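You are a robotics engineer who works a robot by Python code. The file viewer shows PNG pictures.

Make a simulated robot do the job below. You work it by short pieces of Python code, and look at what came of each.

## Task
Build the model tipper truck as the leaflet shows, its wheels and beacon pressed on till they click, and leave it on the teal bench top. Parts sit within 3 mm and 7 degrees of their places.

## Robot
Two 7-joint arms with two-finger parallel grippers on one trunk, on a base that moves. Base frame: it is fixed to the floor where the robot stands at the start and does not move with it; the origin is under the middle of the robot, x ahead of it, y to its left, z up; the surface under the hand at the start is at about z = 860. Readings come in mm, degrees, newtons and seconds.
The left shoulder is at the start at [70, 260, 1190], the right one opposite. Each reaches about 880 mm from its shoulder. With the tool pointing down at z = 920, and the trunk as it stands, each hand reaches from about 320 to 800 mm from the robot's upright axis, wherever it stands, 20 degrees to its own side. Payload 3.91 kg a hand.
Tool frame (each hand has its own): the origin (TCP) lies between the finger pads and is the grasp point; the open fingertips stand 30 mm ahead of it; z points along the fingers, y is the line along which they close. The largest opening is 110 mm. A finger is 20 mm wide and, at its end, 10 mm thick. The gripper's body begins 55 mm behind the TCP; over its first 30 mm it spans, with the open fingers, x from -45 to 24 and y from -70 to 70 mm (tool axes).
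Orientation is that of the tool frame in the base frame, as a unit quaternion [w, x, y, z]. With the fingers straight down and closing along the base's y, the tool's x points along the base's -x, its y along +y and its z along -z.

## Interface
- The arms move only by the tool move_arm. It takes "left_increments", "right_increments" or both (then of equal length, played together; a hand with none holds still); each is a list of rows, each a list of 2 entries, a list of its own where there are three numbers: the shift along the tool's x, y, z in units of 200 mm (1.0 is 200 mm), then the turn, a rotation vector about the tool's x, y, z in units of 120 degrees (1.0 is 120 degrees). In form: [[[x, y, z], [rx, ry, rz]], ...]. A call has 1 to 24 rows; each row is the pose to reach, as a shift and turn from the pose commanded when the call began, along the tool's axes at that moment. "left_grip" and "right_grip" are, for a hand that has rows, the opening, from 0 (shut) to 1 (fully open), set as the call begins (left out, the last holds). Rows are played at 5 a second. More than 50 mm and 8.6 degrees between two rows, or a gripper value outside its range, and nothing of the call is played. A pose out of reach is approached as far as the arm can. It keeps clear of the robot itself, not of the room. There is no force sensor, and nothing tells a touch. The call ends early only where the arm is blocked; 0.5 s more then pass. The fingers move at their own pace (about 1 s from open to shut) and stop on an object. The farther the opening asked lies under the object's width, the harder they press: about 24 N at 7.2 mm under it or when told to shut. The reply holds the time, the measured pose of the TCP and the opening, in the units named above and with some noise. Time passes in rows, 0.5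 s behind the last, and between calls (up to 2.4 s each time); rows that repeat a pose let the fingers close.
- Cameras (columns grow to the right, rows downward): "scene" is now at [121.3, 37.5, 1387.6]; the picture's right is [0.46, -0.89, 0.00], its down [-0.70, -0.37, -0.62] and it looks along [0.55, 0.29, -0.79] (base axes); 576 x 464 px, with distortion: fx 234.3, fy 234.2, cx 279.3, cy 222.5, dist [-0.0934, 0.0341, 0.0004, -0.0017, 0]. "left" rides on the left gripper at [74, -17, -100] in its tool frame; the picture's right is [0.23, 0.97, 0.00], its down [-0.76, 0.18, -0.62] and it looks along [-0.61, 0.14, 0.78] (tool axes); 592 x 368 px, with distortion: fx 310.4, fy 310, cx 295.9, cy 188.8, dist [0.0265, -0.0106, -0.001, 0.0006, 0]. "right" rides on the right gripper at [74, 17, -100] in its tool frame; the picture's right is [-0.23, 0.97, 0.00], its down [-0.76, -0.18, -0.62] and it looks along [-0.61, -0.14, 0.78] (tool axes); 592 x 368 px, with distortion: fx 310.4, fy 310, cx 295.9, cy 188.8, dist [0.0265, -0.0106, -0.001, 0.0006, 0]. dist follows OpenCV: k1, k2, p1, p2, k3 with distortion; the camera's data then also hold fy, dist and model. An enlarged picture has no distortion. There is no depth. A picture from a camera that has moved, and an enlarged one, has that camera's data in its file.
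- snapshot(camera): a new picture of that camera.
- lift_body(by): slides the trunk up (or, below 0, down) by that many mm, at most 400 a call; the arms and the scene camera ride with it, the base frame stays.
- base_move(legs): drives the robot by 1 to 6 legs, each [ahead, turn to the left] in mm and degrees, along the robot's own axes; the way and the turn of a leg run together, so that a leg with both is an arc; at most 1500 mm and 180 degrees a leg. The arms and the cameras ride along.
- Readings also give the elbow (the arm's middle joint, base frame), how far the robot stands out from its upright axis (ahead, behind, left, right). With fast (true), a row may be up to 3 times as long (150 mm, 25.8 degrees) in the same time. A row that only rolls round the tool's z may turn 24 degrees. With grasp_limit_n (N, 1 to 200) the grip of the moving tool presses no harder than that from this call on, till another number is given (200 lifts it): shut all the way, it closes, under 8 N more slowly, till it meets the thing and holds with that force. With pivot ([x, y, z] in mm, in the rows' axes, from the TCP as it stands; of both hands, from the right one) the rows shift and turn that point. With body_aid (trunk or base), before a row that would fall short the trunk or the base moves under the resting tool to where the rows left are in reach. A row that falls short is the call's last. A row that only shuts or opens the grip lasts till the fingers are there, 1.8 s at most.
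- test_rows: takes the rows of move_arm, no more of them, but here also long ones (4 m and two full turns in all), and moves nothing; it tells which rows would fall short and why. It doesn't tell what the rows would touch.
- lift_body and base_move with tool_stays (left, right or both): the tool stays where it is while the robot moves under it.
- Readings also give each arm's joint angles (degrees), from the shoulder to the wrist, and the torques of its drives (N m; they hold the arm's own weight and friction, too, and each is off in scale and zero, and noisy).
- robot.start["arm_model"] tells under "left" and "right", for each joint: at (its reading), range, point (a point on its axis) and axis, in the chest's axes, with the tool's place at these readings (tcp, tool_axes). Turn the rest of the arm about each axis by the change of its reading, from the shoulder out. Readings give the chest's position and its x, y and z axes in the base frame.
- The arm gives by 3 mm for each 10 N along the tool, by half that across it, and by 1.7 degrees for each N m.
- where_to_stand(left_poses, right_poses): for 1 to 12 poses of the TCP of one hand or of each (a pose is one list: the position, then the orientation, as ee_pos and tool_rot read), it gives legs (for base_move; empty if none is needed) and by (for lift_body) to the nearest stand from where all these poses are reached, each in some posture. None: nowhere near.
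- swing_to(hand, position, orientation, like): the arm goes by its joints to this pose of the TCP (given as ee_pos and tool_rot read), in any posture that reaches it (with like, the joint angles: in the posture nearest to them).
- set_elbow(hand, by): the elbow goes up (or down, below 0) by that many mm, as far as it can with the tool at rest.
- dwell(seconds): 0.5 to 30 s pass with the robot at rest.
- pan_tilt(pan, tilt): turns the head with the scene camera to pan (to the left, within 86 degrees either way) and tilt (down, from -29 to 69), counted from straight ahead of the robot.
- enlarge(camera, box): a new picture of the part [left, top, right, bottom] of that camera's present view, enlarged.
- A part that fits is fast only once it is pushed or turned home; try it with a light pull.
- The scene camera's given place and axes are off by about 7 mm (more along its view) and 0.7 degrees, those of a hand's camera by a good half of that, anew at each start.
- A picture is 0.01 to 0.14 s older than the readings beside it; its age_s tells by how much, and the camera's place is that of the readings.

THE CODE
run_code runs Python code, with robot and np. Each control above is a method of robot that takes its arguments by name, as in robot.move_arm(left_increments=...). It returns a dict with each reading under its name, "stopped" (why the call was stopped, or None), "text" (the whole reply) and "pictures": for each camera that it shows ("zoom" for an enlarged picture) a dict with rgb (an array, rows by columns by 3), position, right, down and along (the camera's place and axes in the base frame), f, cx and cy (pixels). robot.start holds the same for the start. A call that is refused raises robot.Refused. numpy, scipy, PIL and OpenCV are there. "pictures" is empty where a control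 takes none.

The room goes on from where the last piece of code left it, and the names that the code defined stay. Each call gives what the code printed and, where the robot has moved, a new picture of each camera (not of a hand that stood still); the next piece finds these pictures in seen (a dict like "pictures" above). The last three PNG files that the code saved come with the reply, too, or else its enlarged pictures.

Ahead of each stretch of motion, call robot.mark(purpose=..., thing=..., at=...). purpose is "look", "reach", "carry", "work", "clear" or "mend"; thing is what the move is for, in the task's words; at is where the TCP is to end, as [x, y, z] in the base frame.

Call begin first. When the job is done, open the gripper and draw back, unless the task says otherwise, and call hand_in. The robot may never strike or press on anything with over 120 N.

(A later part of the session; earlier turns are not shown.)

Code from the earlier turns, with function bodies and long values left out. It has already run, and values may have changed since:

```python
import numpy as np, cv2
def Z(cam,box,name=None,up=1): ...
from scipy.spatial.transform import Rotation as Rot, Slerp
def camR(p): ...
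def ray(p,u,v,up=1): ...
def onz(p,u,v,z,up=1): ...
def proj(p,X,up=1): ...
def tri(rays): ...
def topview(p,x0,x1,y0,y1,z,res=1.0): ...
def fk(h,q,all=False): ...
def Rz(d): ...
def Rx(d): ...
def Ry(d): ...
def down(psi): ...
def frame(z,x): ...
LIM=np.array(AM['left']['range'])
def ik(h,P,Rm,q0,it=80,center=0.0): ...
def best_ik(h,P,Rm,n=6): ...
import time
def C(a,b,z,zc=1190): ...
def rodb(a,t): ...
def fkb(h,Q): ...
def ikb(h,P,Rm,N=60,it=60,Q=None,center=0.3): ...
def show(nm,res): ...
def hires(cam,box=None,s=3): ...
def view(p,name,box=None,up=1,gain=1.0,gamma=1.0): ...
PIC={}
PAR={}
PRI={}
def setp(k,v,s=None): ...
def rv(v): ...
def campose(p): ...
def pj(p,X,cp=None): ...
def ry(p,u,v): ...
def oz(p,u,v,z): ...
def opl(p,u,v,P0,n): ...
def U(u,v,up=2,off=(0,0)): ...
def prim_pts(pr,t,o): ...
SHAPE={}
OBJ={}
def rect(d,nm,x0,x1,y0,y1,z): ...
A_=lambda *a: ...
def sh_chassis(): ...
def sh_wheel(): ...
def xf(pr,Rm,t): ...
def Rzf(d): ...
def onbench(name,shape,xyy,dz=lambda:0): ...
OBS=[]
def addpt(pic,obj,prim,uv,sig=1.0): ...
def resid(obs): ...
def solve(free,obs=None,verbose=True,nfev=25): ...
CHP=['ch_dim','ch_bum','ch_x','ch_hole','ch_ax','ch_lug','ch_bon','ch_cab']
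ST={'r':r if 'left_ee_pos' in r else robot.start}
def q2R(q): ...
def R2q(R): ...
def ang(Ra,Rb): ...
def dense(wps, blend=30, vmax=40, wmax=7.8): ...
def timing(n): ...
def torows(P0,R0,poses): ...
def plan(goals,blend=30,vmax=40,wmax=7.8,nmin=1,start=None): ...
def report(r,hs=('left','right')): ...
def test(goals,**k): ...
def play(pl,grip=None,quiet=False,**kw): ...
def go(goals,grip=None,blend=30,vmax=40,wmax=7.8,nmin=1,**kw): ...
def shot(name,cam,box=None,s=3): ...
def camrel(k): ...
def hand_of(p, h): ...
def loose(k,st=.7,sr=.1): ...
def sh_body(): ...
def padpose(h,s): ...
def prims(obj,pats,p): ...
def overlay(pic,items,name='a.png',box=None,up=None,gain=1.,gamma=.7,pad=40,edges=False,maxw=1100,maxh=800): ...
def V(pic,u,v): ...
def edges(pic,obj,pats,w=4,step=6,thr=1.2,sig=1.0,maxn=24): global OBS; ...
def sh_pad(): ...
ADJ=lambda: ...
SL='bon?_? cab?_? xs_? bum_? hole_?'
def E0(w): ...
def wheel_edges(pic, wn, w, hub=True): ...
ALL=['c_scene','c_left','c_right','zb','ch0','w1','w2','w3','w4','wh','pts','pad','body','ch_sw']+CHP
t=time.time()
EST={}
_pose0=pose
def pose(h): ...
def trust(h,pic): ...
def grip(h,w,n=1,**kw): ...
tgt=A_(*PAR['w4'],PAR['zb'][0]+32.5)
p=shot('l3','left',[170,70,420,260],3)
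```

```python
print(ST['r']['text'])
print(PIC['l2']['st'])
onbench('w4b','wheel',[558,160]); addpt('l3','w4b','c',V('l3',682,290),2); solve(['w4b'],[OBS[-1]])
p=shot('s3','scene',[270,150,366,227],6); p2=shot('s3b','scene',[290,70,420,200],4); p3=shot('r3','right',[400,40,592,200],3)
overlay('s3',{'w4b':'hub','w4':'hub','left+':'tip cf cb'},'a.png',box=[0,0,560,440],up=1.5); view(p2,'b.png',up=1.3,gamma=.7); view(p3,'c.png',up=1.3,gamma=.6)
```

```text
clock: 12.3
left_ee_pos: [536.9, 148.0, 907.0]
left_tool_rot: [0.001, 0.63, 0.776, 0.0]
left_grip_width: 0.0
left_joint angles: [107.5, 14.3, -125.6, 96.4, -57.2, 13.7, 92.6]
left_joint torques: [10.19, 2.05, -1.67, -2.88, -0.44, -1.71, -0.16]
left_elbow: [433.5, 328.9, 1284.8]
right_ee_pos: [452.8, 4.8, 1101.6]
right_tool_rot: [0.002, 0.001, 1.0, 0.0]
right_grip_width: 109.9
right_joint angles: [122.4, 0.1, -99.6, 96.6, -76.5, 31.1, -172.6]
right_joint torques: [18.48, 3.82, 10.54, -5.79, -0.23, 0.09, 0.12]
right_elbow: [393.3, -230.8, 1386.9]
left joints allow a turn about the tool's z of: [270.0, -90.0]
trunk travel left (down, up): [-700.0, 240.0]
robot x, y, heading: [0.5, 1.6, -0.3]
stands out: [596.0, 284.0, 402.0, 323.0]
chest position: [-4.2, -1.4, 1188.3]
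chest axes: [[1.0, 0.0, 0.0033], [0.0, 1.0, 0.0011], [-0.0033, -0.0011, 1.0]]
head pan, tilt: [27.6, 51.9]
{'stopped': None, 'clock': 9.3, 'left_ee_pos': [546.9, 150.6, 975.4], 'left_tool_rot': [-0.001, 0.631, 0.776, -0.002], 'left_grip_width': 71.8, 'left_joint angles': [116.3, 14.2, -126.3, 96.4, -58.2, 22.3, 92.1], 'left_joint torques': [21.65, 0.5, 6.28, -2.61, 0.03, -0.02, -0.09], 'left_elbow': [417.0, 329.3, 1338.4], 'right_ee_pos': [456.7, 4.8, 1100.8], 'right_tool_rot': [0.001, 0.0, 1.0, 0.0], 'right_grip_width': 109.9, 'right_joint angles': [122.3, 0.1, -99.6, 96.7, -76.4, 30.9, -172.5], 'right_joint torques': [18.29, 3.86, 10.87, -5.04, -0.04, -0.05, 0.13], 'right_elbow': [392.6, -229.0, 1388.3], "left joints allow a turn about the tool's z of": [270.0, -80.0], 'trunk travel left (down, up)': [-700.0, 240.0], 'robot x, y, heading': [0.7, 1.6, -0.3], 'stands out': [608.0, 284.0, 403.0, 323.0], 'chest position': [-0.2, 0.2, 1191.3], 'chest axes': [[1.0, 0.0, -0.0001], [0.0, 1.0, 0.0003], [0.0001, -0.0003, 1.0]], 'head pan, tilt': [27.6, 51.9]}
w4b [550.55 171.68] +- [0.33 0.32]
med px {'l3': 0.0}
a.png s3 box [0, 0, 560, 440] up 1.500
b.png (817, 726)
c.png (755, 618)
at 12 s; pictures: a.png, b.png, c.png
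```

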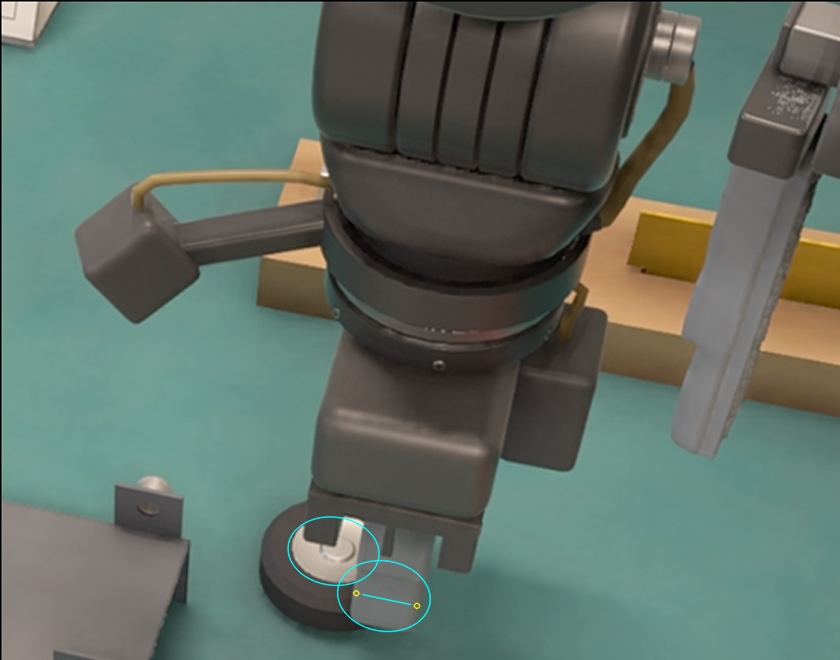

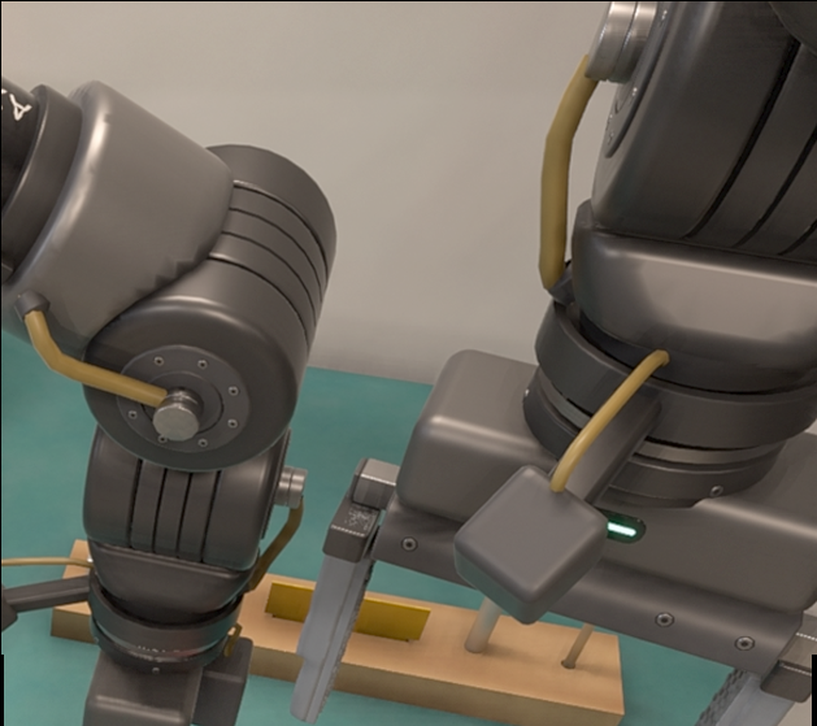

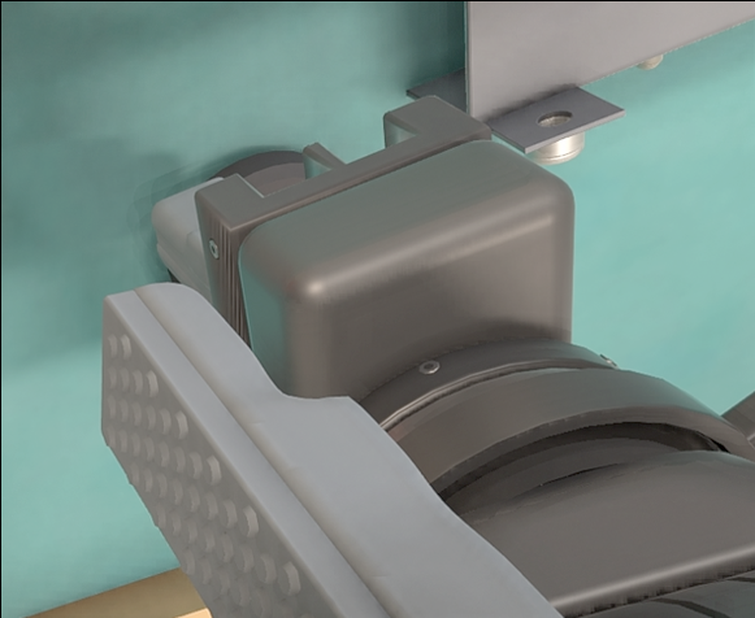

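```python
Rt,P=hand_of(PIC['l2'],'left')
pl=plan({'left':[(tgt+[0,0,45],down(102)),(tgt,down(102))]},vmax=25,start={'left':(P,Rt)})
print(P,Rt,np.linalg.det(Rt))
for (a,b),row in zip(pl['left'],torows(P,Rt,pl['left'])): print(a,'%.2f'%ang(b,down(102)),np.array(row[0])*200,np.array(row[1])*120)
```

```text
[547.41 150.89 975.58] [[-0.2   0.98 -0.  ]
 [ 0.98  0.2  -0.  ]
 [-0.   -0.   -1.  ]] 0.9999999999999989
[545.22 150.59 963.43] 0.16 [ 0.15 -2.18 12.16] [-0.03 -0.   -0.07]
[541.81 150.12 941.23] 0.05 [ 0.39 -5.58 34.36] [-0.08 -0.   -0.18]
[540.48 149.94 918.81] 0.00 [ 0.48 -6.87 56.78] [-0.1  -0.   -0.22]
[540.44 149.93 900.84] 0.00 [ 0.48 -6.88 74.75] [-0.1  -0.   -0.22]
[540.44 149.93 891.85] 0.00 [ 0.48 -6.87 83.74] [-0.1  -0.   -0.22]
at 12 s; pictures: none, as the robot has not moved
```

```python
CMD={'left':(tgt.copy(),down(102)),'right':_pose0('right')}
def play(pl,grip=None,quiet=False,base=None,**kw):
    n=len(next(iter(pl.values()))); nc=int(np.ceil(n/24)); cut=np.linspace(0,n,nc+1).round().astype(int)
    base={h:(base or {}).get(h) or pose(h) for h in pl}
    for a,b in zip(cut,cut[1:]):
        k=dict(kw)
        for h,ps in pl.items():
            k[h+'_increments']=torows(*base[h],ps[a:b]); base[h]=ps[b-1]
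            if grip and h in grip and a==0: k[h+'_grip']=grip[h]/110
        r=robot.move_arm(**k); ST['r']=r; CMD.update(base); LOG.append({k_:v for k_,v in r.items() if k_ not in('pictures','text')})
        if r['stopped']: break
    if not quiet:
        report(r,list(pl))
        for h,ps in pl.items(): print('  miss',h,_pose0(h)[0]-ps[-1][0],np.degrees(Rot.from_matrix(_pose0(h)[1]@ps[-1][1].T).as_rotvec()),'tq',r[h+'_joint torques'])
    return r
LOG=[]
def go(goals,grip=None,blend=30,vmax=40,wmax=7.8,nmin=1,cmd=False,**kw):
    st={h:CMD[h] for h in goals} if cmd else None
    return play(plan(goals,blend,vmax,wmax,nmin,start=st),grip,base=st,**kw)
def report(r,hs=('left','right')):
    ST['r']=r
    for h in hs:
        P,Rm=_pose0(h); print(h,P,'z',Rm[:,2].round(3).tolist(),'psi %.1f'%np.degrees(np.arctan2(Rm[1,0],Rm[0,0])),'w',r[h+'_grip_width'],'q',[round(x) for x in r[h+'_joint angles']],'el',[round(x) for x in r[h+'_elbow']])
    if r['stopped']: print('STOPPED',r['stopped'])
    ex=[l for l in r['text'].split('\n') if not any(l.startswith(k) for k in ['clock','left_','right_','trunk','robot x','stands','chest','head','left joints','right joints'])]
    if ex: print(ex)
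robot.mark(purpose='mend',thing='wheel',at=[551,172,892])
go({'left':[(A_(540.4,150,925),down(102))]},cmd=True,vmax=20)
go({'left':[(A_(*PAR['w4b'],920),down(102))]},cmd=True,vmax=10,grip={'left':84},nmin=4)
p=shot('l4','left',[130,30,480,260],3); camrel('l4'); loose('l4')
overlay('l4',{'w4b':'hub top bot','left+':'tip cf cb','left-':'tip cf cb'},'a.png',gamma=.6)
```

```text
left [540.5 150.7 926.5] z [-0.003, -0.0, -1.0] psi 101.9 w 0.0 q [110, 15, -124, 97, -59, 16, 93] el [426, 334, 1298]
  miss left [0.1 0.7 1.5] [-0.02  0.16 -0.07] tq [22.41, -0.42, 6.14, -2.22, 0.07, 0.06, -0.08]
left [549.7 172.2 920.9] z [-0.005, -0.003, -1.0] psi 101.9 w 84.5 q [109, 17, -126, 96, -59, 16, 89] el [423, 348, 1295]
  miss left [-0.85  0.52  0.9 ] [-0.19  0.31 -0.07] tq [22.76, -0.98, 6.39, -2.13, -0.04, 0.08, -0.06]
l4 cam in ee [ 74.3  -16.12 -99.87] [-32.68 -25.79  73.89]  cam in fk [  74.6   -15.48 -101.2 ] [-32.57 -25.9   73.78] ee-fk [0.37 0.35 1.32]
a.png l4 box [185, 115, 792, 488] up 1.812
at 15 s; pictures: scene, right, left, a.png
```

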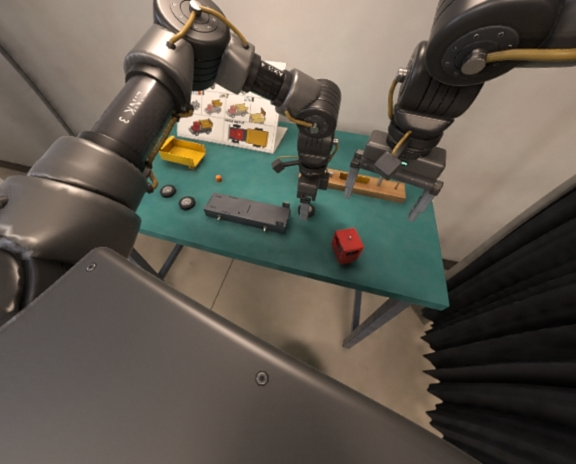

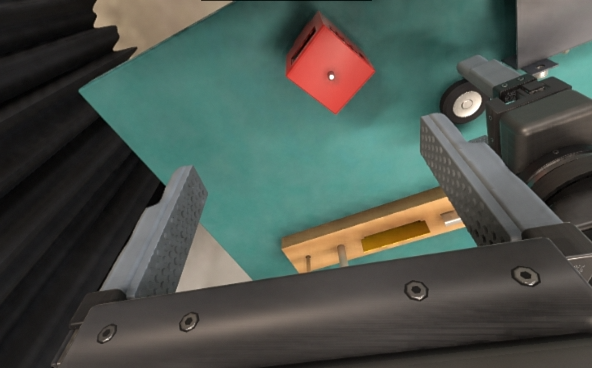

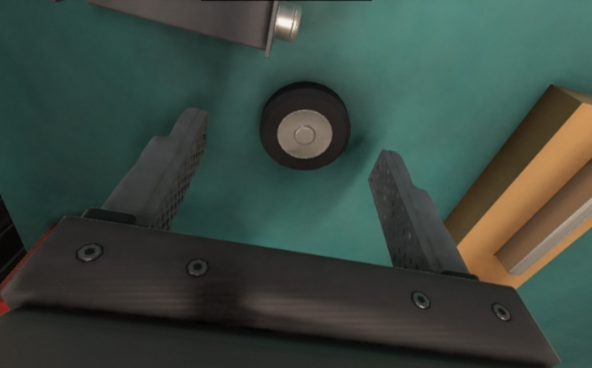

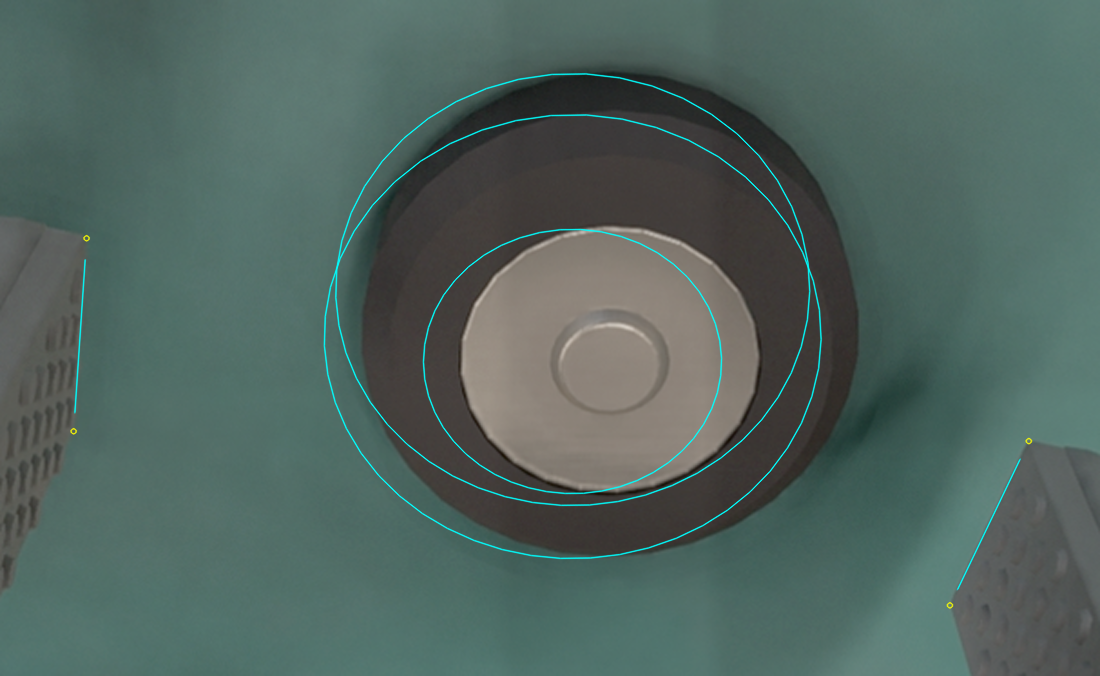

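```python
def obs_of(obj=None,pic=None): return [o for o in OBS if (obj is None or o['obj'] in obj.split()) and (pic is None or o['pic'] in pic.split())]
def drop(obj=None,pic=None,pts=False):
    d=[id(o) for o in obs_of(obj,pic) if not pts or o['n'] is None]; OBS[:]=[o for o in OBS if id(o) not in d]
drop('w4b'); addpt('l4','w4b','c',V('l4',610,362),2); solve(['w4b'],obs_of('w4b'),False)
wheel_edges('l4','w4b',4); solve(['w4b'],obs_of('w4b'))
trust('left','l4')
tgt=A_(*PAR['w4b'],PAR['zb'][0]+32.5)
go({'left':[(tgt+[0,0,18],down(102)),(tgt,down(102))]},vmax=10,blend=8)
p=shot('l5','left',[130,50,480,270],3); camrel('l5'); loose('l5')
overlay('l5',{'w4b':'hub top bot','left+':'tip cf cb','left-':'tip cf cb'},'a.png',gamma=.6)
```

```text
w4b [553.77 173.51] +- [0.04 0.04]
med px {'l4': 0.36}
trust left [-1.15 -0.4  -1.79] 0.21 deg
left [556.3 175.  892.6] z [0.006, 0.001, -1.0] psi 102.3 w 84.5 q [106, 17, -127, 93, -58, 13, 88] el [434, 342, 1271]
  miss left [2.53 1.49 0.75] [ 0.03 -0.32  0.34] tq [22.66, 0.29, 6.31, -1.52, 0.13, -0.03, 0.01]
l5 cam in ee [  74.43  -16.61 -100.04] [-32.28 -25.86  73.72]  cam in fk [  74.6   -14.94 -101.7 ] [-32.52 -25.98  73.73] ee-fk [1.84 0.19 1.98]
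a.png l5 box [185, 125, 792, 499] up 1.812
at 16 s; pictures: scene, left, a.png
```

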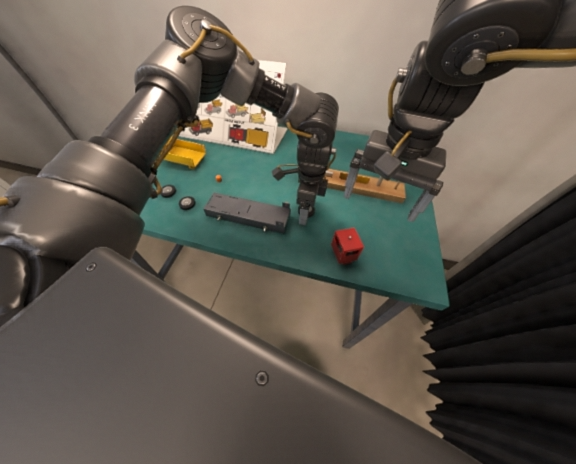

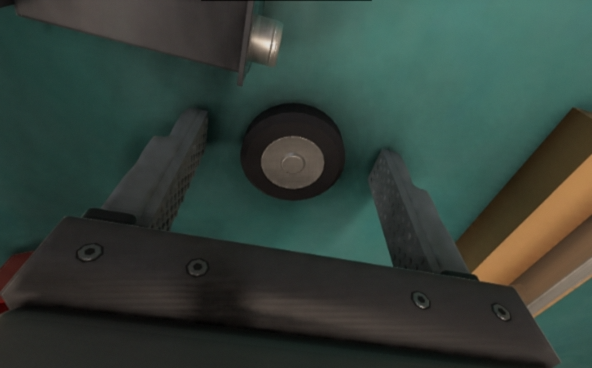

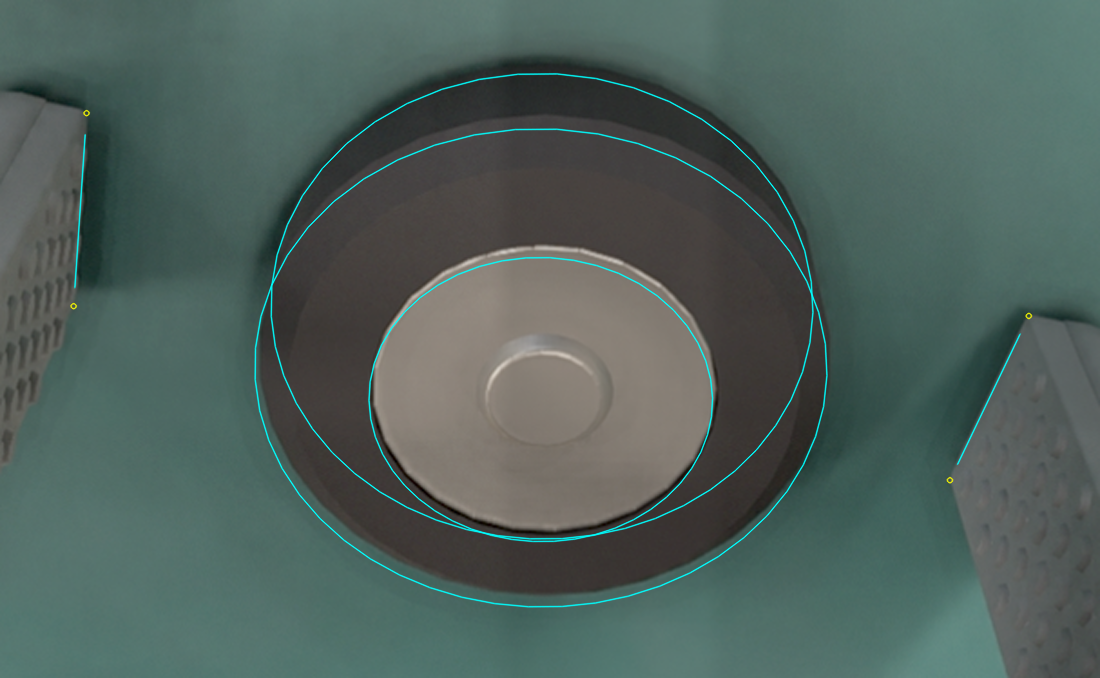

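```python
def inhand(name,shape,h,R0,t0,sig=[5,5,5,3,3,3]):
    setp(name,[*t0,0,0,0],sig)
    def f(p):
        Rt,P=hand_of(p,h); v=PAR[name]; return Rt@rv(v[3:])@R0,P+Rt@v[:3]
    OBJ[name]=(shape,f); HELD[name]=(h,R0)
HELD={}
def rel(name): v=PAR[name]; return rv(v[3:])@HELD[name][1],v[:3]
FL=np.diag([1.,-1,-1])
inhand('wt','wheel','left',FL,[0,0,32],[5,5,5,.3,.3,.01])
for w in (8,3): wheel_edges('l5','wt',w); solve(['wt'],obs_of('wt'),w<5)
drop('wt')
grip('left',0)
robot.mark(purpose='carry',thing='wheel',at=[535,200,1010])
go({'left':[(tgt+[0,0,60],down(102)),(A_(535,200,1010),down(102))]},vmax=30,cmd=True)
p=shot('l6','left',[200,70,390,230],4); camrel('l6'); loose('l6')
inhand('wA','wheel','left',FL,[0,0,32],[5,1,5,1,2,.01])
for w in (12,5,3): wheel_edges('l6','wA',w); solve(['wA'],obs_of('wA'),w<5)
overlay('l6',{'wA':'hub top bot','left+':'tip cf cb','left-':'tip cf cb'},'a.png',gamma=.6,maxh=600)
```

```text
wt [-0.6  -0.46 32.39  0.01  0.18  0.  ] +- [0.12 0.05 0.16 0.2  0.18 0.01]
med px {'l5': 0.18}
left [556.5 174.5 892.4] z [0.006, 0.001, -1.0] psi 102.3 w 49.2 q [106, 17, -126, 93, -58, 13, 88] el [428, 343, 1271]
left [ 536.4  200.  1010.8] z [0.006, 0.001, -1.0] psi 102.3 w 49.2 q [120, 22, -124, 102, -64, 23, 89] el [389, 377, 1354]
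  miss left [1.4 0.  0.8] [ 0.03 -0.32  0.34] tq [21.6, -1.06, 6.35, -3.08, -0.09, 0.06, -0.04]
l6 cam in ee [  74.65  -15.74 -101.84] [-32.28 -25.82  73.8 ]  cam in fk [  74.82  -14.75 -101.12] [-32.5  -25.81  73.81] ee-fk [ 1.28  0.24 -0.51]
wA [-0.81 -0.09 31.92  0.09  0.3  -0.  ] +- [0.09 0.04 0.12 0.19 0.17 0.01]
med px {'l6': 0.23}
a.png l6 box [122, 95, 632, 567] up 1.271
at 19 s; pictures: scene, left, a.png
```

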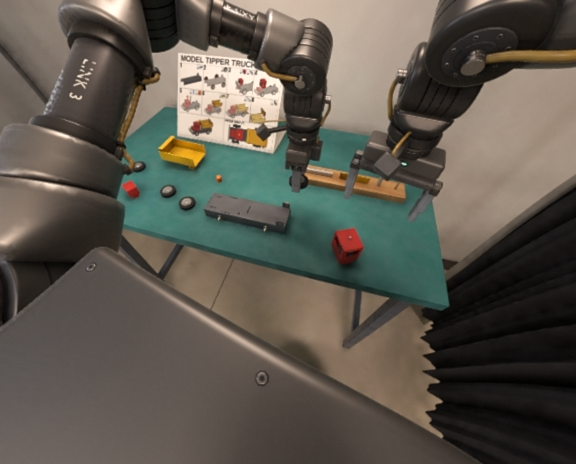

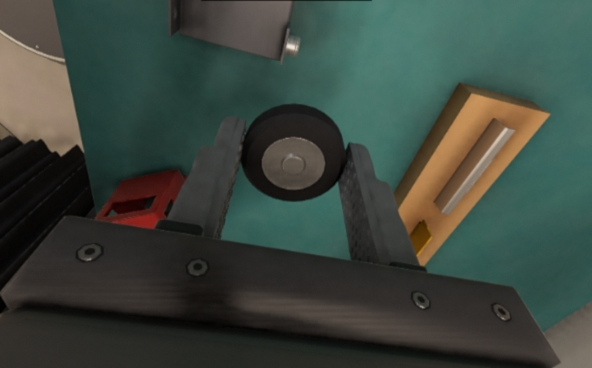

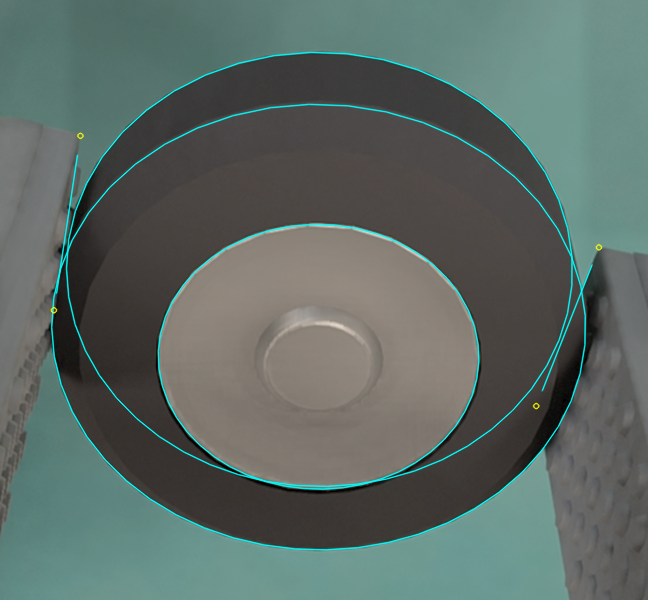

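```python
p=shot('l6b','left',[390,80,570,280],4); p['adj']='adj_l6'; view(p,'a.png',up=1.0,gamma=.8)
robot.mark(purpose='look',thing='room to the left',at=[536,200,1011])
r=robot.pan_tilt(pan=80,tilt=35); report(r,[])
```

```text
a.png (706, 795)
at 20 s; pictures: scene, a.png
```

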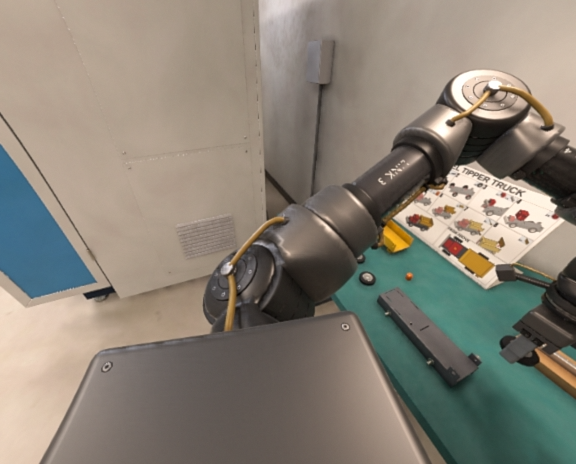

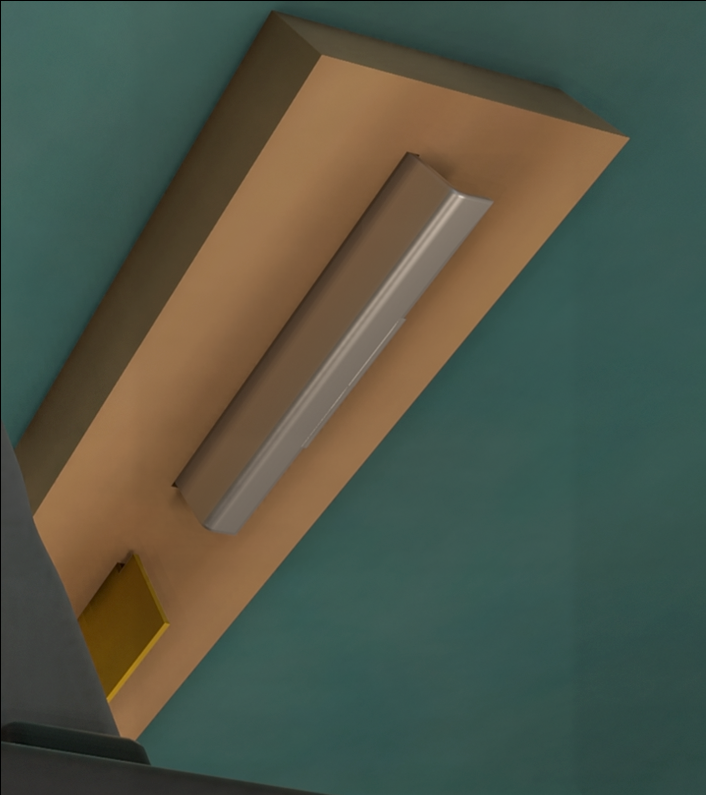

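```python
p=seen['scene']
for uv in [(120,298),(205,279),(103,299),(25,305)]: print(onz(p,*uv,0),onz(p,*uv,100))
# pressing poses in the robot's frame after the move (chest frame)
for zc in [1190,1240]:
  for tilt in [0,45]:
    for cy in [-40,30]:
      c=A_(450,cy,1000-zc); zr=Rx(tilt)@A_(0,0,-1); n=Rx(tilt)@A_(0,1,0)
      print('chest',zc,'tilt',tilt,'cy',cy)
      for xs in (1,-1): show(f'  R x{xs}',ikb('right',c,frame(zr,[xs,0,0]),N=30,it=45)[:2])
      for dx in (69,-69): show(f'  L {dx}',ikb('left',c+[dx,0,0]+zr*20+n*75,frame(-n,[1,0,0]),N=30,it=45)[:2])
```

```text
[-911.49 1328.7     0.  ] [-842.23 1241.26  100.  ]
[-292.65 1419.09    0.  ] [-267.2  1325.26  100.  ]
[-1037.08  1338.44     0.  ] [-958.94 1250.31  100.  ]
[-1583.78  1376.26     0.  ] [-1466.94  1285.46   100.  ]
chest 1190 tilt 0 cy -40
  R x1 m20 q[116, 5, -111, 109, -64, 19, 14] e[415, -264, 159]
  R x-1 m7 q[121, 3, -117, 110, -56, 21, -165] e[403, -254, 181]
  L 69 m46 q[47, 34, -55, 98, -32, 28, -38] e[320, 452, -211] | m45 q[71, 39, -100, 99, 9, 30, -21] e[364, 474, -109]
  L -69 m20 q[20, 30, -27, 124, -51, 11, -39] e[210, 437, -305] | m19 q[42, 46, -68, 125, -15, 13, -36] e[267, 512, -204]
chest 1190 tilt 0 cy 30
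  R x1 m18 q[116, -5, -110, 99, -64, 22, 15] e[411, -196, 155]
  R x-1 m10 q[122, -7, -118, 100, -53, 25, -162] e[394, -185, 182]
  L 69 m47 q[45, 42, -51, 97, -36, 36, -40] e[294, 493, -199] | m45 q[69, 47, -97, 99, 6, 38, -23] e[329, 517, -105]
  L -69 m19 q[17, 41, -23, 125, -48, 22, -39] e[183, 499, -272] | m19 q[70, 57, -111, 125, 12, 23, -33] e[283, 562, -87]
chest 1190 tilt 45 cy -40
  R x1 m23 q[82, 35, -78, 121, -55, 2, -5] e[394, -454, -40]
  R x-1 None
  L 69 m37 q[95, 31, -89, 106, -47, 14, -8] e[409, 428, 28]
  L -69 m9 q[105, 34, -102, 135, -35, -3, 12] e[391, 446, 79]
chest 1190 tilt 45 cy 30
  R x1 m28 q[84, 25, -82, 116, -53, -2, -1] e[426, -390, -30]
  R x-1 None
  L 69 m36 q[96, 40, -91, 108, -48, 19, -13] e[377, 482, 31] | m0 q[-60, 147, 46, 110, -11, 24, -2] e[366, 447, 146]
  L -69 m6 q[96, 48, -89, 138, -46, 5, 5] e[346, 519, 30] | m5 q[-54, 142, 44, 138, -11, 4, 2] e[333, 478, 166]
chest 1240 tilt 0 cy -40
  R x1 m20 q[110, 4, -112, 108, -64, 12, 13] e[431, -259, 117]
  R x-1 m9 q[118, 0, -124, 110, -50, 16, -163] e[413, -236, 160]
  L 69 m52 q[47, 35, -65, 92, -24, 33, -41] e[320, 452, -211]
  L -69 m26 q[17, 31, -31, 118, -50, 14, -49] e[192, 439, -312] | m25 q[39, 45, -73, 119, -12, 17, -42] e[260, 507, -217]
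chest 1240 tilt 0 cy 30
  R x1 m17 q[109, -6, -111, 98, -65, 16, 14] e[427, -193, 111]
  R x-1 m10 q[115, -8, -119, 100, -54, 19, -162] e[412, -179, 143]
  L 69 m52 q[48, 43, -66, 92, -23, 41, -41] e[299, 496, -189]
  L -69 m26 q[14, 41, -27, 118, -48, 24, -49] e[170, 495, -281] | m25 q[38, 55, -71, 119, -12, 27, -42] e[226, 553, -185]
chest 1240 tilt 45 cy -40
  R x1 m26 q[72, 34, -73, 118, -58, -2, -12] e[385, -449, -95]
  R x-1 m5 q[70, 34, -71, 118, -60, -3, 167] e[384, -447, -103]
  L 69 m39 q[90, 31, -92, 105, -44, 11, -12] e[411, 427, -3]
  L -69 m10 q[87, 35, -89, 134, -46, -8, 5] e[399, 449, -15]
chest 1240 tilt 45 cy 30
  R x1 m30 q[77, 24, -82, 114, -52, -6, -8] e[419, -389, -76]
  R x-1 m2 q[69, 23, -70, 113, -63, -8, 170] e[411, -380, -116]
  L 69 m37 q[89, 40, -91, 107, -46, 16, -18] e[379, 481, -3] | m0 q[118, -18, 147, 103, 83, 4, 20] e[404, 160, 150]
  L -69 m7 q[87, 47, -89, 137, -46, -1, -2] e[348, 518, -13] | m3 q[-61, 144, 40, 136, -6, -2, -5] e[358, 467, 134]
at 20 s; pictures: none, as the robot has not moved
```

```python
for tilt in [0,20]:
  for cx,cy in [(500,-30)]:
    c=A_(cx,cy,1010-1190); B=Rz(35)@Rx(tilt); zr=B@A_(0,0,-1); n=B[:,1]; ex=B[:,0]
    print('tilt',tilt)
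    for xs in (1,-1): show(f'  R x{xs}',ikb('right',c,frame(zr,xs*ex),N=30,it=45)[:2])
    for dx in (69,-69):
      for off in (75,160): show(f'  L {dx} {off}',ikb('left',c+dx*ex+zr*20+n*off,frame(-n,ex),N=30,it=45)[:2])
th=11.53; a0,b0=75,200
dest=Rz(th)@A_(a0,b0,0); hd=np.degrees(np.arctan2(dest[1],dest[0])); print(dest,hd)
robot.mark(purpose='reach',thing='chassis',at=[463,320,892])
r=robot.base_move(legs=[[0,float(hd)],[float(np.linalg.norm(dest)),0],[0,float(th-hd)]]); report(r); print(r['text'])
r=robot.pan_tilt(pan=0,tilt=52); report(r,[])
```

```text
tilt 0
  R x1 m22 q[123, -1, -125, 98, -51, 28, -26] e[396, -228, 192]
  R x-1 m14 q[114, 3, -110, 96, -70, 22, 147] e[421, -251, 145]
  L 69 75 m23 q[15, 17, -11, 121, -47, -16, -46] e[191, 364, -345] | m22 q[54, 47, -88, 122, 19, -14, -35] e[299, 514, -164]
  L 69 160 m14 q[6, 30, -6, 130, -43, -8, -40] e[134, 444, -326] | m14 q[47, 60, -86, 130, 20, -8, -37] e[230, 572, -145]
  L -69 75 m8 q[21, 30, -60, 136, 5, -33, -60] e[205, 423, -315] | m7 q[3, 11, -25, 137, -35, -33, -57] e[115, 318, -372]
  L -69 160 None
tilt 20
  R x1 m26 q[117, 10, -121, 96, -43, 35, -31] e[414, -301, 155]
  R x-1 m18 q[106, 13, -102, 93, -66, 29, 140] e[433, -318, 96]
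  L 69 75 m16 q[37, 27, -23, 128, -66, -31, -10] e[297, 419, -259] | m15 q[65, 47, -76, 129, -22, -29, -7] e[329, 515, -110]
  L 69 160 m5 q[77, 61, -88, 139, -16, -25, -3] e[273, 578, -45] | m5 q[-61, 135, 24, 139, 31, -24, -9] e[325, 519, 109]
  L -69 75 None
  L -69 160 None
[ 33.51 210.96   0.  ] 80.97395478041653
left [ 508.2  530.2 1009.3] z [0.0, 0.0, -1.0] psi 114.5 w 49.2 q [120, 22, -123, 101, -64, 23, 88] el [325, 672, 1353]
right [ 471.6  321.2 1100.9] z [-0.002, 0.002, -1.0] psi -167.3 w 109.9 q [122, 0, -100, 97, -76, 31, -172] el [462, 77, 1390]
clock: 28.8
left_ee_pos: [508.2, 530.2, 1009.3]
left_tool_rot: [0.0, 0.541, 0.841, 0.0]
left_grip_width: 49.2
left_joint angles: [119.8, 22.2, -123.4, 101.2, -64.0, 22.9, 88.0]
left_joint torques: [21.6, -0.92, 6.72, -2.66, 0.08, -0.02, -0.04]
left_elbow: [325.1, 671.8, 1353.2]
right_ee_pos: [471.6, 321.2, 1100.9]
right_tool_rot: [-0.001, -0.111, 0.994, 0.001]
right_grip_width: 109.9
right_joint angles: [122.3, 0.2, -99.5, 96.8, -76.5, 31.0, -172.4]
right_joint torques: [18.76, 3.68, 10.44, -5.96, -0.26, 0.09, 0.13]
right_elbow: [462.3, 76.6, 1389.8]
trunk travel left (down, up): [-699.0, 241.0]
robot x, y, heading: [33.5, 214.9, 12.8]
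stands out: [596.0, 284.0, 456.0, 323.0]
chest position: [28.7, 214.8, 1189.5]
chest axes: [[0.9754, 0.2207, -0.0002], [-0.2207, 0.9754, -0.0006], [0.0001, 0.0006, 1.0]]
head pan, tilt: [79.9, 34.9]
at 31 s; pictures: scene, right, left
```

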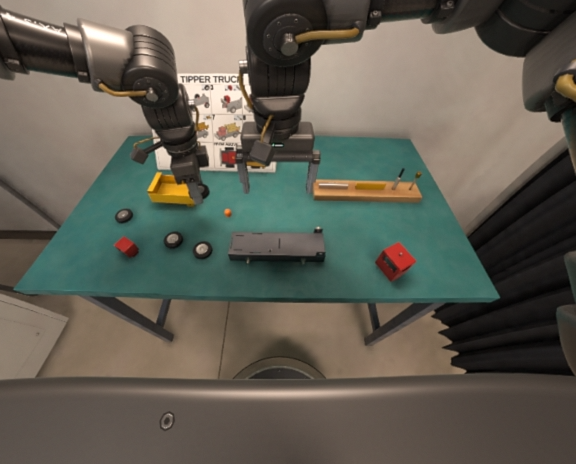

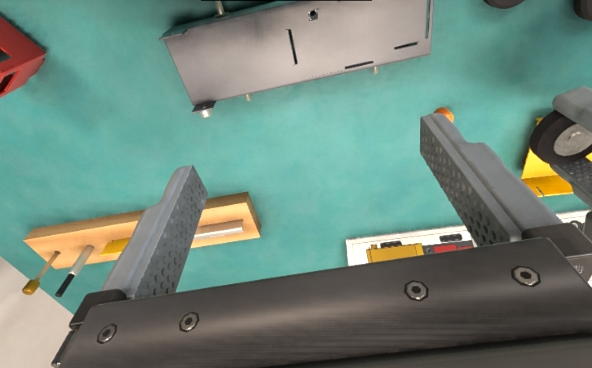

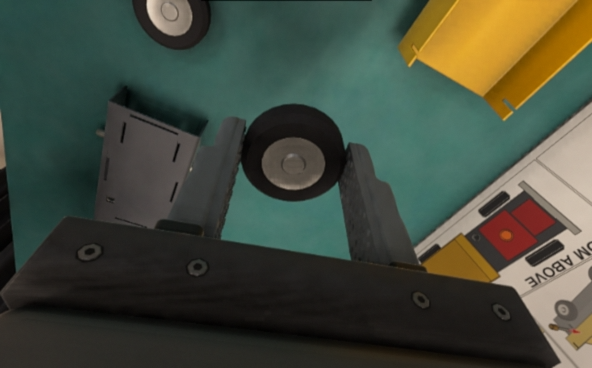

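```python
HD=12.75; CH=A_(28.7,214.8,1189.5); RB=Rz(HD)
W=lambda x,y,z: A_(*(CH[:2]+(RB@A_(x,y,0))[:2]),z)      # robot-frame point -> base frame
toR=lambda P: np.r_[(RB.T@(np.array(P)-CH))[:2],P[2]]
for h in CMD: CMD[h]=None
shot('s4','scene',[105,160,430,290],6); shot('r4','right',[0,0,592,310],3); shot('l7','left',[70,0,592,240],3)
for k in ['s4','r4','l7']: loose(k)
overlay('s4',{'ch0':SL+' ax?L* front rear topR botL lug[ct]oL lug[ct]iR','w1':'hub','w2':'hub','w3':'hub','pts':'*'},'a.png',maxw=1500)
overlay('r4',{'ch0':SL+' ax?? front rear topR lugciR'},'b.png')
overlay('l7',{'ch0':SL+' ax?? front topR','w1':'hub'},'c.png')
```

```text
a.png s4 box [50, 285, 1989, 803] up 0.774
b.png r4 box [449, 0, 1335, 362] up 1.242
c.png l7 box [8, 0, 434, 714] up 1.120
at 31 s; pictures: a.png, b.png, c.png
```

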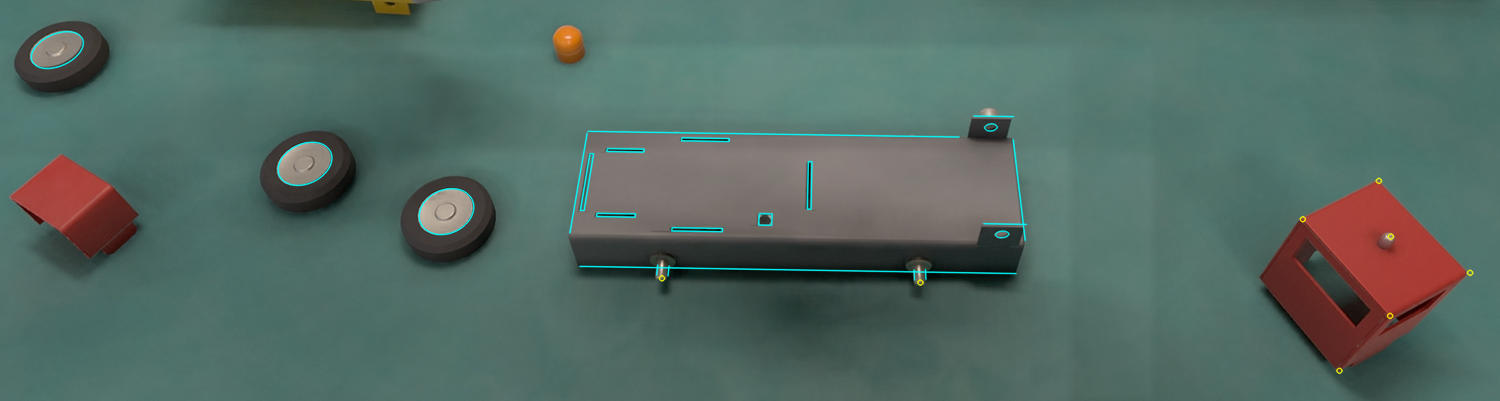

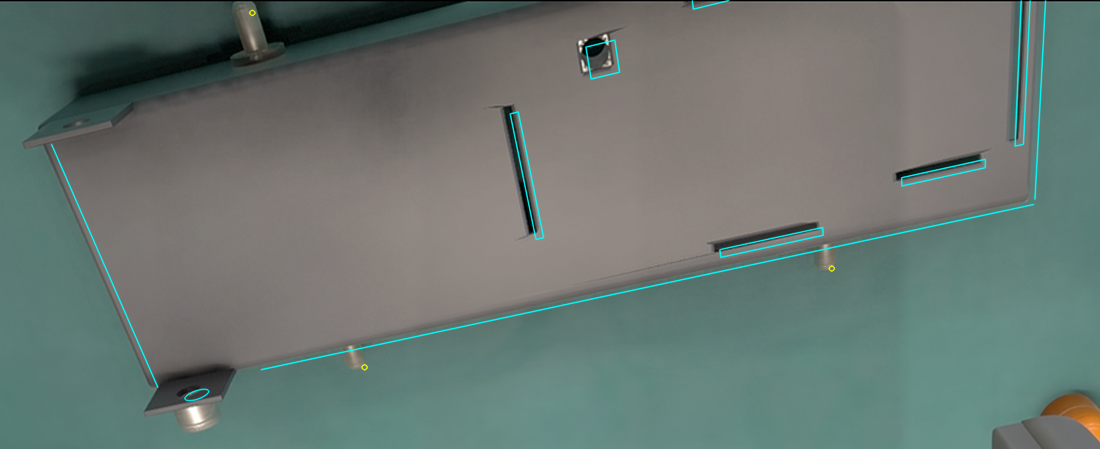

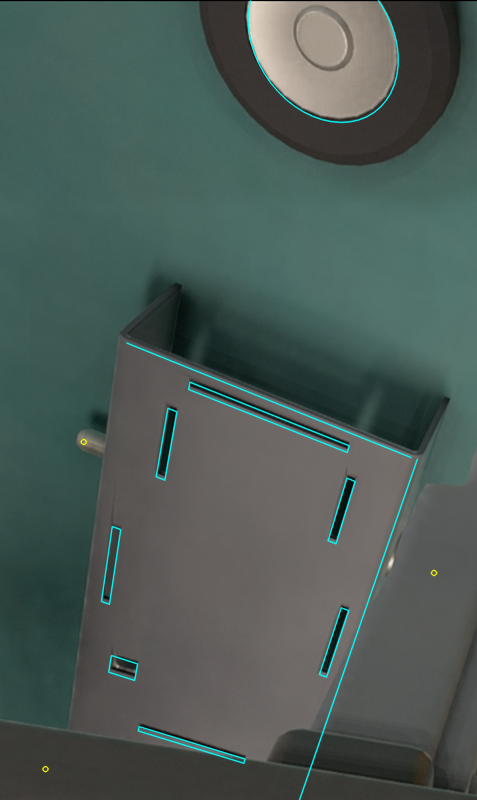

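```python
for k,uv in [('xs',(520,170)),('hole',(596,54)),('cabR',(766,237)),('bonR',(939,168))]: addpt('r4','ch0',k,V('r4',*uv),1.5)
solve(['adj_r4'],obs_of(pic='r4'),False)
def E1(w):
    edges('s4','ch0',SL+' ax?L[+-] lug[ctfb]oL lug[ctfb]iR front rear topR botL',w)
    edges('r4','ch0','bonR_? cabR_? xs_? bum_? hole_? axBL[+-] front rear topR lugciR',w)
    edges('l7','ch0',SL+' front topR:0.7:1',w)
    for pic,ws in [('s4','w1 w2 w3'),('l7','w1')]:
        for wn in ws.split(): wheel_edges(pic,wn,w)
for i,uv in [(0,(1387,236)),(1,(1302,219)),(2,(1378,181)),(3,(1468,272)),(4,(1389,316)),(5,(1338,370))]: addpt('s4','pts',str(i),V('s4',*uv),2)
E1(3); solve(['adj_r4','adj_s4','adj_l7'],obs_of(pic='r4 s4 l7'),False)
E1(2.5); t=time.time(); solve(ALL+['w4b','wA']+ADJ(),nfev=6); print(time.time()-t)
```

```text
c_scene [-3.62 -0.06 -6.09 -0.38  0.33  0.23] +- [0.82 0.95 0.9  0.07 0.06 0.06]
c_left [-1.72 -3.41 -5.41 -0.29  0.11 -0.34] +- [0.21 0.37 0.5  0.07 0.07 0.07]
c_right [-5.17 -9.89 -6.85  0.1   0.23  0.35] +- [0.25 0.42 0.49 0.11 0.08 0.09]
zb [859.22] +- [0.77]
ch0 [463.09 319.94 101.53] +- [0.4  0.34 0.08]
w1 [414.14 508.1 ] +- [0.45 0.42]
w2 [425.97 599.78] +- [0.53 0.53]
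w3 [470.09 790.47] +- [0.74 0.87]
w4 [540.39 149.7 ] +- [0.51 0.45]
wh [24.79 16.17 14.74 15.65  4.5  15.61  2.88] +- [0.05 0.42 0.03 0.21 2.   0.39 0.22]
pts [467.46  30.79 937.81 472.87  67.93 931.43 504.68  29.05 930.92 458.95  -6.95 932.56 428.11  31.48 931.53 428.4   30.8  869.22] +- [1.02 0.68 1.65 0.95 0.63 1.57 1.26 0.72 1.83 1.   0.76 1.67 0.77 0.68 1.48 0.85 0.69 1.73]
pad [ 9.76 30.04  0.    0.69] +- [0.13 0.49 1.   0.11]
body [ 23.79  25.27 -64.34  45.76 -64.26] +- [0.88 0.21 0.79 0.51 0.79]
ch_sw [2.06] +- [0.03]
ch_dim [239.34  69.34  32.25] +- [0.36 0.13 0.19]
ch_bum [115.21  36.74] +- [0.17 0.23]
ch_x [-6.14 30.58] +- [0.06 0.21]
ch_hole [16.95 22.02  6.78] +- [0.09 0.08 0.09]
ch_ax [ 71.79 -66.07 -21.    46.85   3.02  36.98   7.  ] +- [0.14 0.15 0.21 0.26 0.05 2.   2.  ]
ch_lug [-106.03   10.19    3.33   22.04   20.59   34.8 ] +- [0.17 0.14 0.08 0.15 0.15 0.08]
ch_bon [96.77 20.64 20.94] +- [0.17 0.17 0.04]
ch_cab [52.83 26.67 28.96] +- [0.12 0.19 0.05]
w4b [553.86 173.26] +- [0.76 0.78]
wA [-0.87 -0.07 32.03  0.12  0.21 -0.  ] +- [0.26 0.07 0.63 0.2  0.21 0.01]
adj_l0 [-0.06 -0.25 -0.09  0.   -0.    0.05] +- [0.44 0.47 0.4  0.07 0.06 0.06]
adj_l1 [-0.77 -0.32 -0.29  0.07 -0.05 -0.11] +- [0.45 0.45 0.38 0.07 0.07 0.07]
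adj_l2 [ 0.24  0.27  0.63 -0.    0.01  0.  ] +- [0.49 0.43 0.43 0.09 0.09 0.1 ]
adj_r0 [ 0.33 -0.11 -0.38  0.03  0.01  0.01] +- [0.57 0.54 0.49 0.08 0.08 0.08]
adj_l3 [ 0.  0. -0.  0.  0. -0.] +- [0.7 0.7 0.7 0.1 0.1 0.1]
adj_l4 [-0.    0.19 -0.22 -0.01 -0.01 -0.01] +- [0.7  0.6  0.54 0.09 0.1  0.1 ]
adj_l5 [0. 0. 0. 0. 0. 0.] +- [0.7 0.7 0.7 0.1 0.1 0.1]
adj_l6 [-0. -0.  0. -0.  0.  0.] +- [0.7 0.7 0.7 0.1 0.1 0.1]
adj_s4 [-0.07 -0.38 -0.18 -0.02  0.06 -0.04] +- [0.43 0.53 0.35 0.05 0.04 0.02]
adj_r4 [ 0.82  0.27  0.77 -0.05  0.1   0.02] +- [0.45 0.47 0.4  0.08 0.08 0.07]
adj_l7 [-0.02  0.29 -0.08 -0.06 -0.02  0.01] +- [0.51 0.46 0.41 0.08 0.07 0.07]
med px {'pch': 0.41, 'pa': 0.43, 'plf': 0.27, 'l0': 0.22, 'prk': 0.15, 'r0': 0.13, 'pd': 0.4, 'pb': 0.34, 'l2': 0.25, 'l1': 0.37, 's0': 0.22, 'l4': 0.15, 'l6': 0.26, 'r4': 0.24, 's4': 0.22, 'l7': 0.2}
22.744758129119873
at 31 s; pictures: none, as the robot has not moved
```

```python
def track(h,q,poses,center=0.05):
    out=[]; Q=np.array([q],float)
    for P,Rm in poses:
        qq,e=ik(h,P,Rm,Q[0],it=25,center=center); Q=qq[None]; out.append((qq,e))
    return out
qL=np.array(ST['r']['left_joint angles']); 
def marg(q): return np.minimum(q-LIM[:,0],LIM[:,1]-q).min()
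for (cx,cy,cz,yaw,tilt) in [(540,-70,1010,20,25),(560,-60,1010,25,20),(540,-100,1010,25,15),(570,-80,1000,35,0),(530,-60,1000,0,35),(560,-100,1000,30,10),(540,-60,1000,15,35)]:
    c=A_(cx,cy,cz-1190); B=Rz(yaw)@Rx(tilt); zr=B@A_(0,0,-1); n=B[:,1]; ex=B[:,0]
    v=A_(135,0,198)-(c+69*ex+21*zr+42*n); v=B.T@v/np.linalg.norm(v)
    print((cx,cy,cz,yaw,tilt),'sight',v,'y at body %.0f'%(42+v[1]/v[2]*76))
    for xs in (1,-1): show(f'  R x{xs}',ikb('right',c,frame(zr,xs*ex),N=24,it=40)[:1])
    for dx,off in ((69,69),(-69,69),(-69,150)):
        f,S=dense([(A_(500,240,-180),down(0)),(c+dx*ex+zr*21+n*off,frame(-n,ex))]); q0=qL.copy(); q0[6]=-10
        q,e=track('left',q0,[f(u) for u in np.linspace(0,1,8)])[-1]
        print('  L',dx,off,'m%.0f e%.1f'%(marg(q),e),q.round(0),fk('left',q,True)[2][3].round(0))
```

```text
(540, -70, 1010, 20, 25) sight [-0.72  0.51  0.47] y at body 125
  R x1 m26 q[106, 21, -106, 91, -58, 30, -32] e[422, -366, 95]
  R x-1 m19 q[102, 21, -99, 90, -65, 27, 145] e[427, -368, 73]
  L 69 69 m39 e0.0 [ 79.  36. -85. 105. -26.  -3.  -8.] [390. 456. -58.]
  L -69 69 m15 e0.0 [ 77.  33. -86. 129. -28. -28.   1.] [396. 439. -73.]
  L -69 150 m5 e0.0 [ 83.  45. -85. 139. -29. -23.   7.] [356. 507. -34.]
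(560, -60, 1010, 25, 20) sight [-0.71  0.51  0.49] y at body 121
  R x1 m30 q[111, 13, -116, 84, -54, 36, -36] e[424, -319, 123]
  R x-1 m17 q[105, 14, -104, 81, -67, 31, 137] e[433, -324, 92]
  L 69 69 m38 e0.0 [ 75.  38. -84. 106. -19.  -7. -11.] [376. 469. -81.]
  L -69 69 m16 e0.0 [ 71.  34. -84. 128. -20. -32.  -7.] [ 383.  445. -107.]
  L -69 150 m5 e0.0 [ 74.  47. -84. 139. -21. -29.  -2.] [343. 514. -72.]
(540, -100, 1010, 25, 15) sight [-0.66  0.52  0.54] y at body 116
  R x1 m25 q[113, 18, -114, 93, -59, 30, -36] e[415, -350, 130]
  R x-1 m16 q[108, 19, -106, 91, -68, 27, 141] e[422, -356, 106]
  L 69 69 m36 e0.0 [ 70.  34. -83. 108. -13. -12. -15.] [ 380.  448. -112.]
  L -69 69 m16 e0.0 [ 63.  28. -83. 128. -12. -38. -17.] [ 381.  411. -157.]
  L -69 150 m4 e0.0 [ 64.  40. -82. 140. -13. -37. -14.] [ 348.  482. -131.]
(570, -80, 1000, 35, 0) sight [-0.61  0.44  0.66] y at body 93
  R x1 m16 q[113, 5, -117, 83, -68, 26, -48] e[425, -267, 135]
  R x-1 m14 q[112, 6, -115, 82, -70, 25, 131] e[427, -270, 129]
  L 69 69 m38 e0.0 [ 54.  34. -81. 106.  11. -11. -32.] [ 341.  449. -188.]
  L -69 69 m24 e0.0 [ 43.  25. -81. 120.  18. -29. -51.] [ 314.  393. -258.]
  L -69 150 m12 e0.0 [ 36.  36. -79. 132.  19. -28. -55.] [ 264.  458. -259.]
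(530, -60, 1000, 0, 35) sight [-0.77  0.38  0.51] y at body 99
  R x1 m32 q[98, 30, -96, 103, -52, 15, -11] e[412, -421, 42]
  R x-1 m8 q[86, 29, -77, 101, -68, 9, 164] e[416, -416, -15]
  L 69 69 m44 e0.0 [ 88.  26. -89.  85. -40.  24. -20.] [423. 399.  -9.]
  L -69 69 m26 e0.0 [ 86.  35. -88. 118. -37.   4.  -6.] [396. 454. -19.]
  L -69 150 m23 e0.0 [ 93.  46. -87. 121. -39.  14.  -5.] [356. 508.  16.]
(560, -100, 1000, 30, 10) sight [-0.63  0.52  0.57] y at body 111
  R x1 m19 q[111, 14, -114, 86, -65, 29, -45] e[424, -322, 122]
  R x-1 m15 q[109, 14, -111, 85, -69, 27, 133] e[427, -324, 112]
  L 69 69 m37 e0.0 [ 64.  34. -82. 107.  -4. -14. -21.] [ 369.  444. -144.]
  L -69 69 m20 e0.0 [ 54.  26. -82. 124.   1. -38. -32.] [ 358.  398. -205.]
  L -69 150 m7 e0.0 [ 51.  38. -80. 137.   0. -39. -32.] [ 320.  466. -197.]
(540, -60, 1000, 15, 35) sight [-0.74  0.53  0.41] y at body 139
  R x1 m29 q[98, 26, -98, 92, -55, 27, -29] e[421, -396, 47]
  R x-1 m20 q[93, 25, -88, 91, -64, 24, 147] e[424, -395, 19]
  L 69 69 m45 e0.0 [ 87.  32. -88.  99. -37.   5.  -7.] [406. 435. -17.]
  L -69 69 m18 e0.0 [ 87.  32. -88. 126. -38. -17.   9.] [406. 435. -19.]
  L -69 150 m10 e0.0 [ 94.  43. -87. 134. -39.  -9.  14.] [366. 497.  22.]
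at 31 s; pictures: none, as the robot has not moved
```

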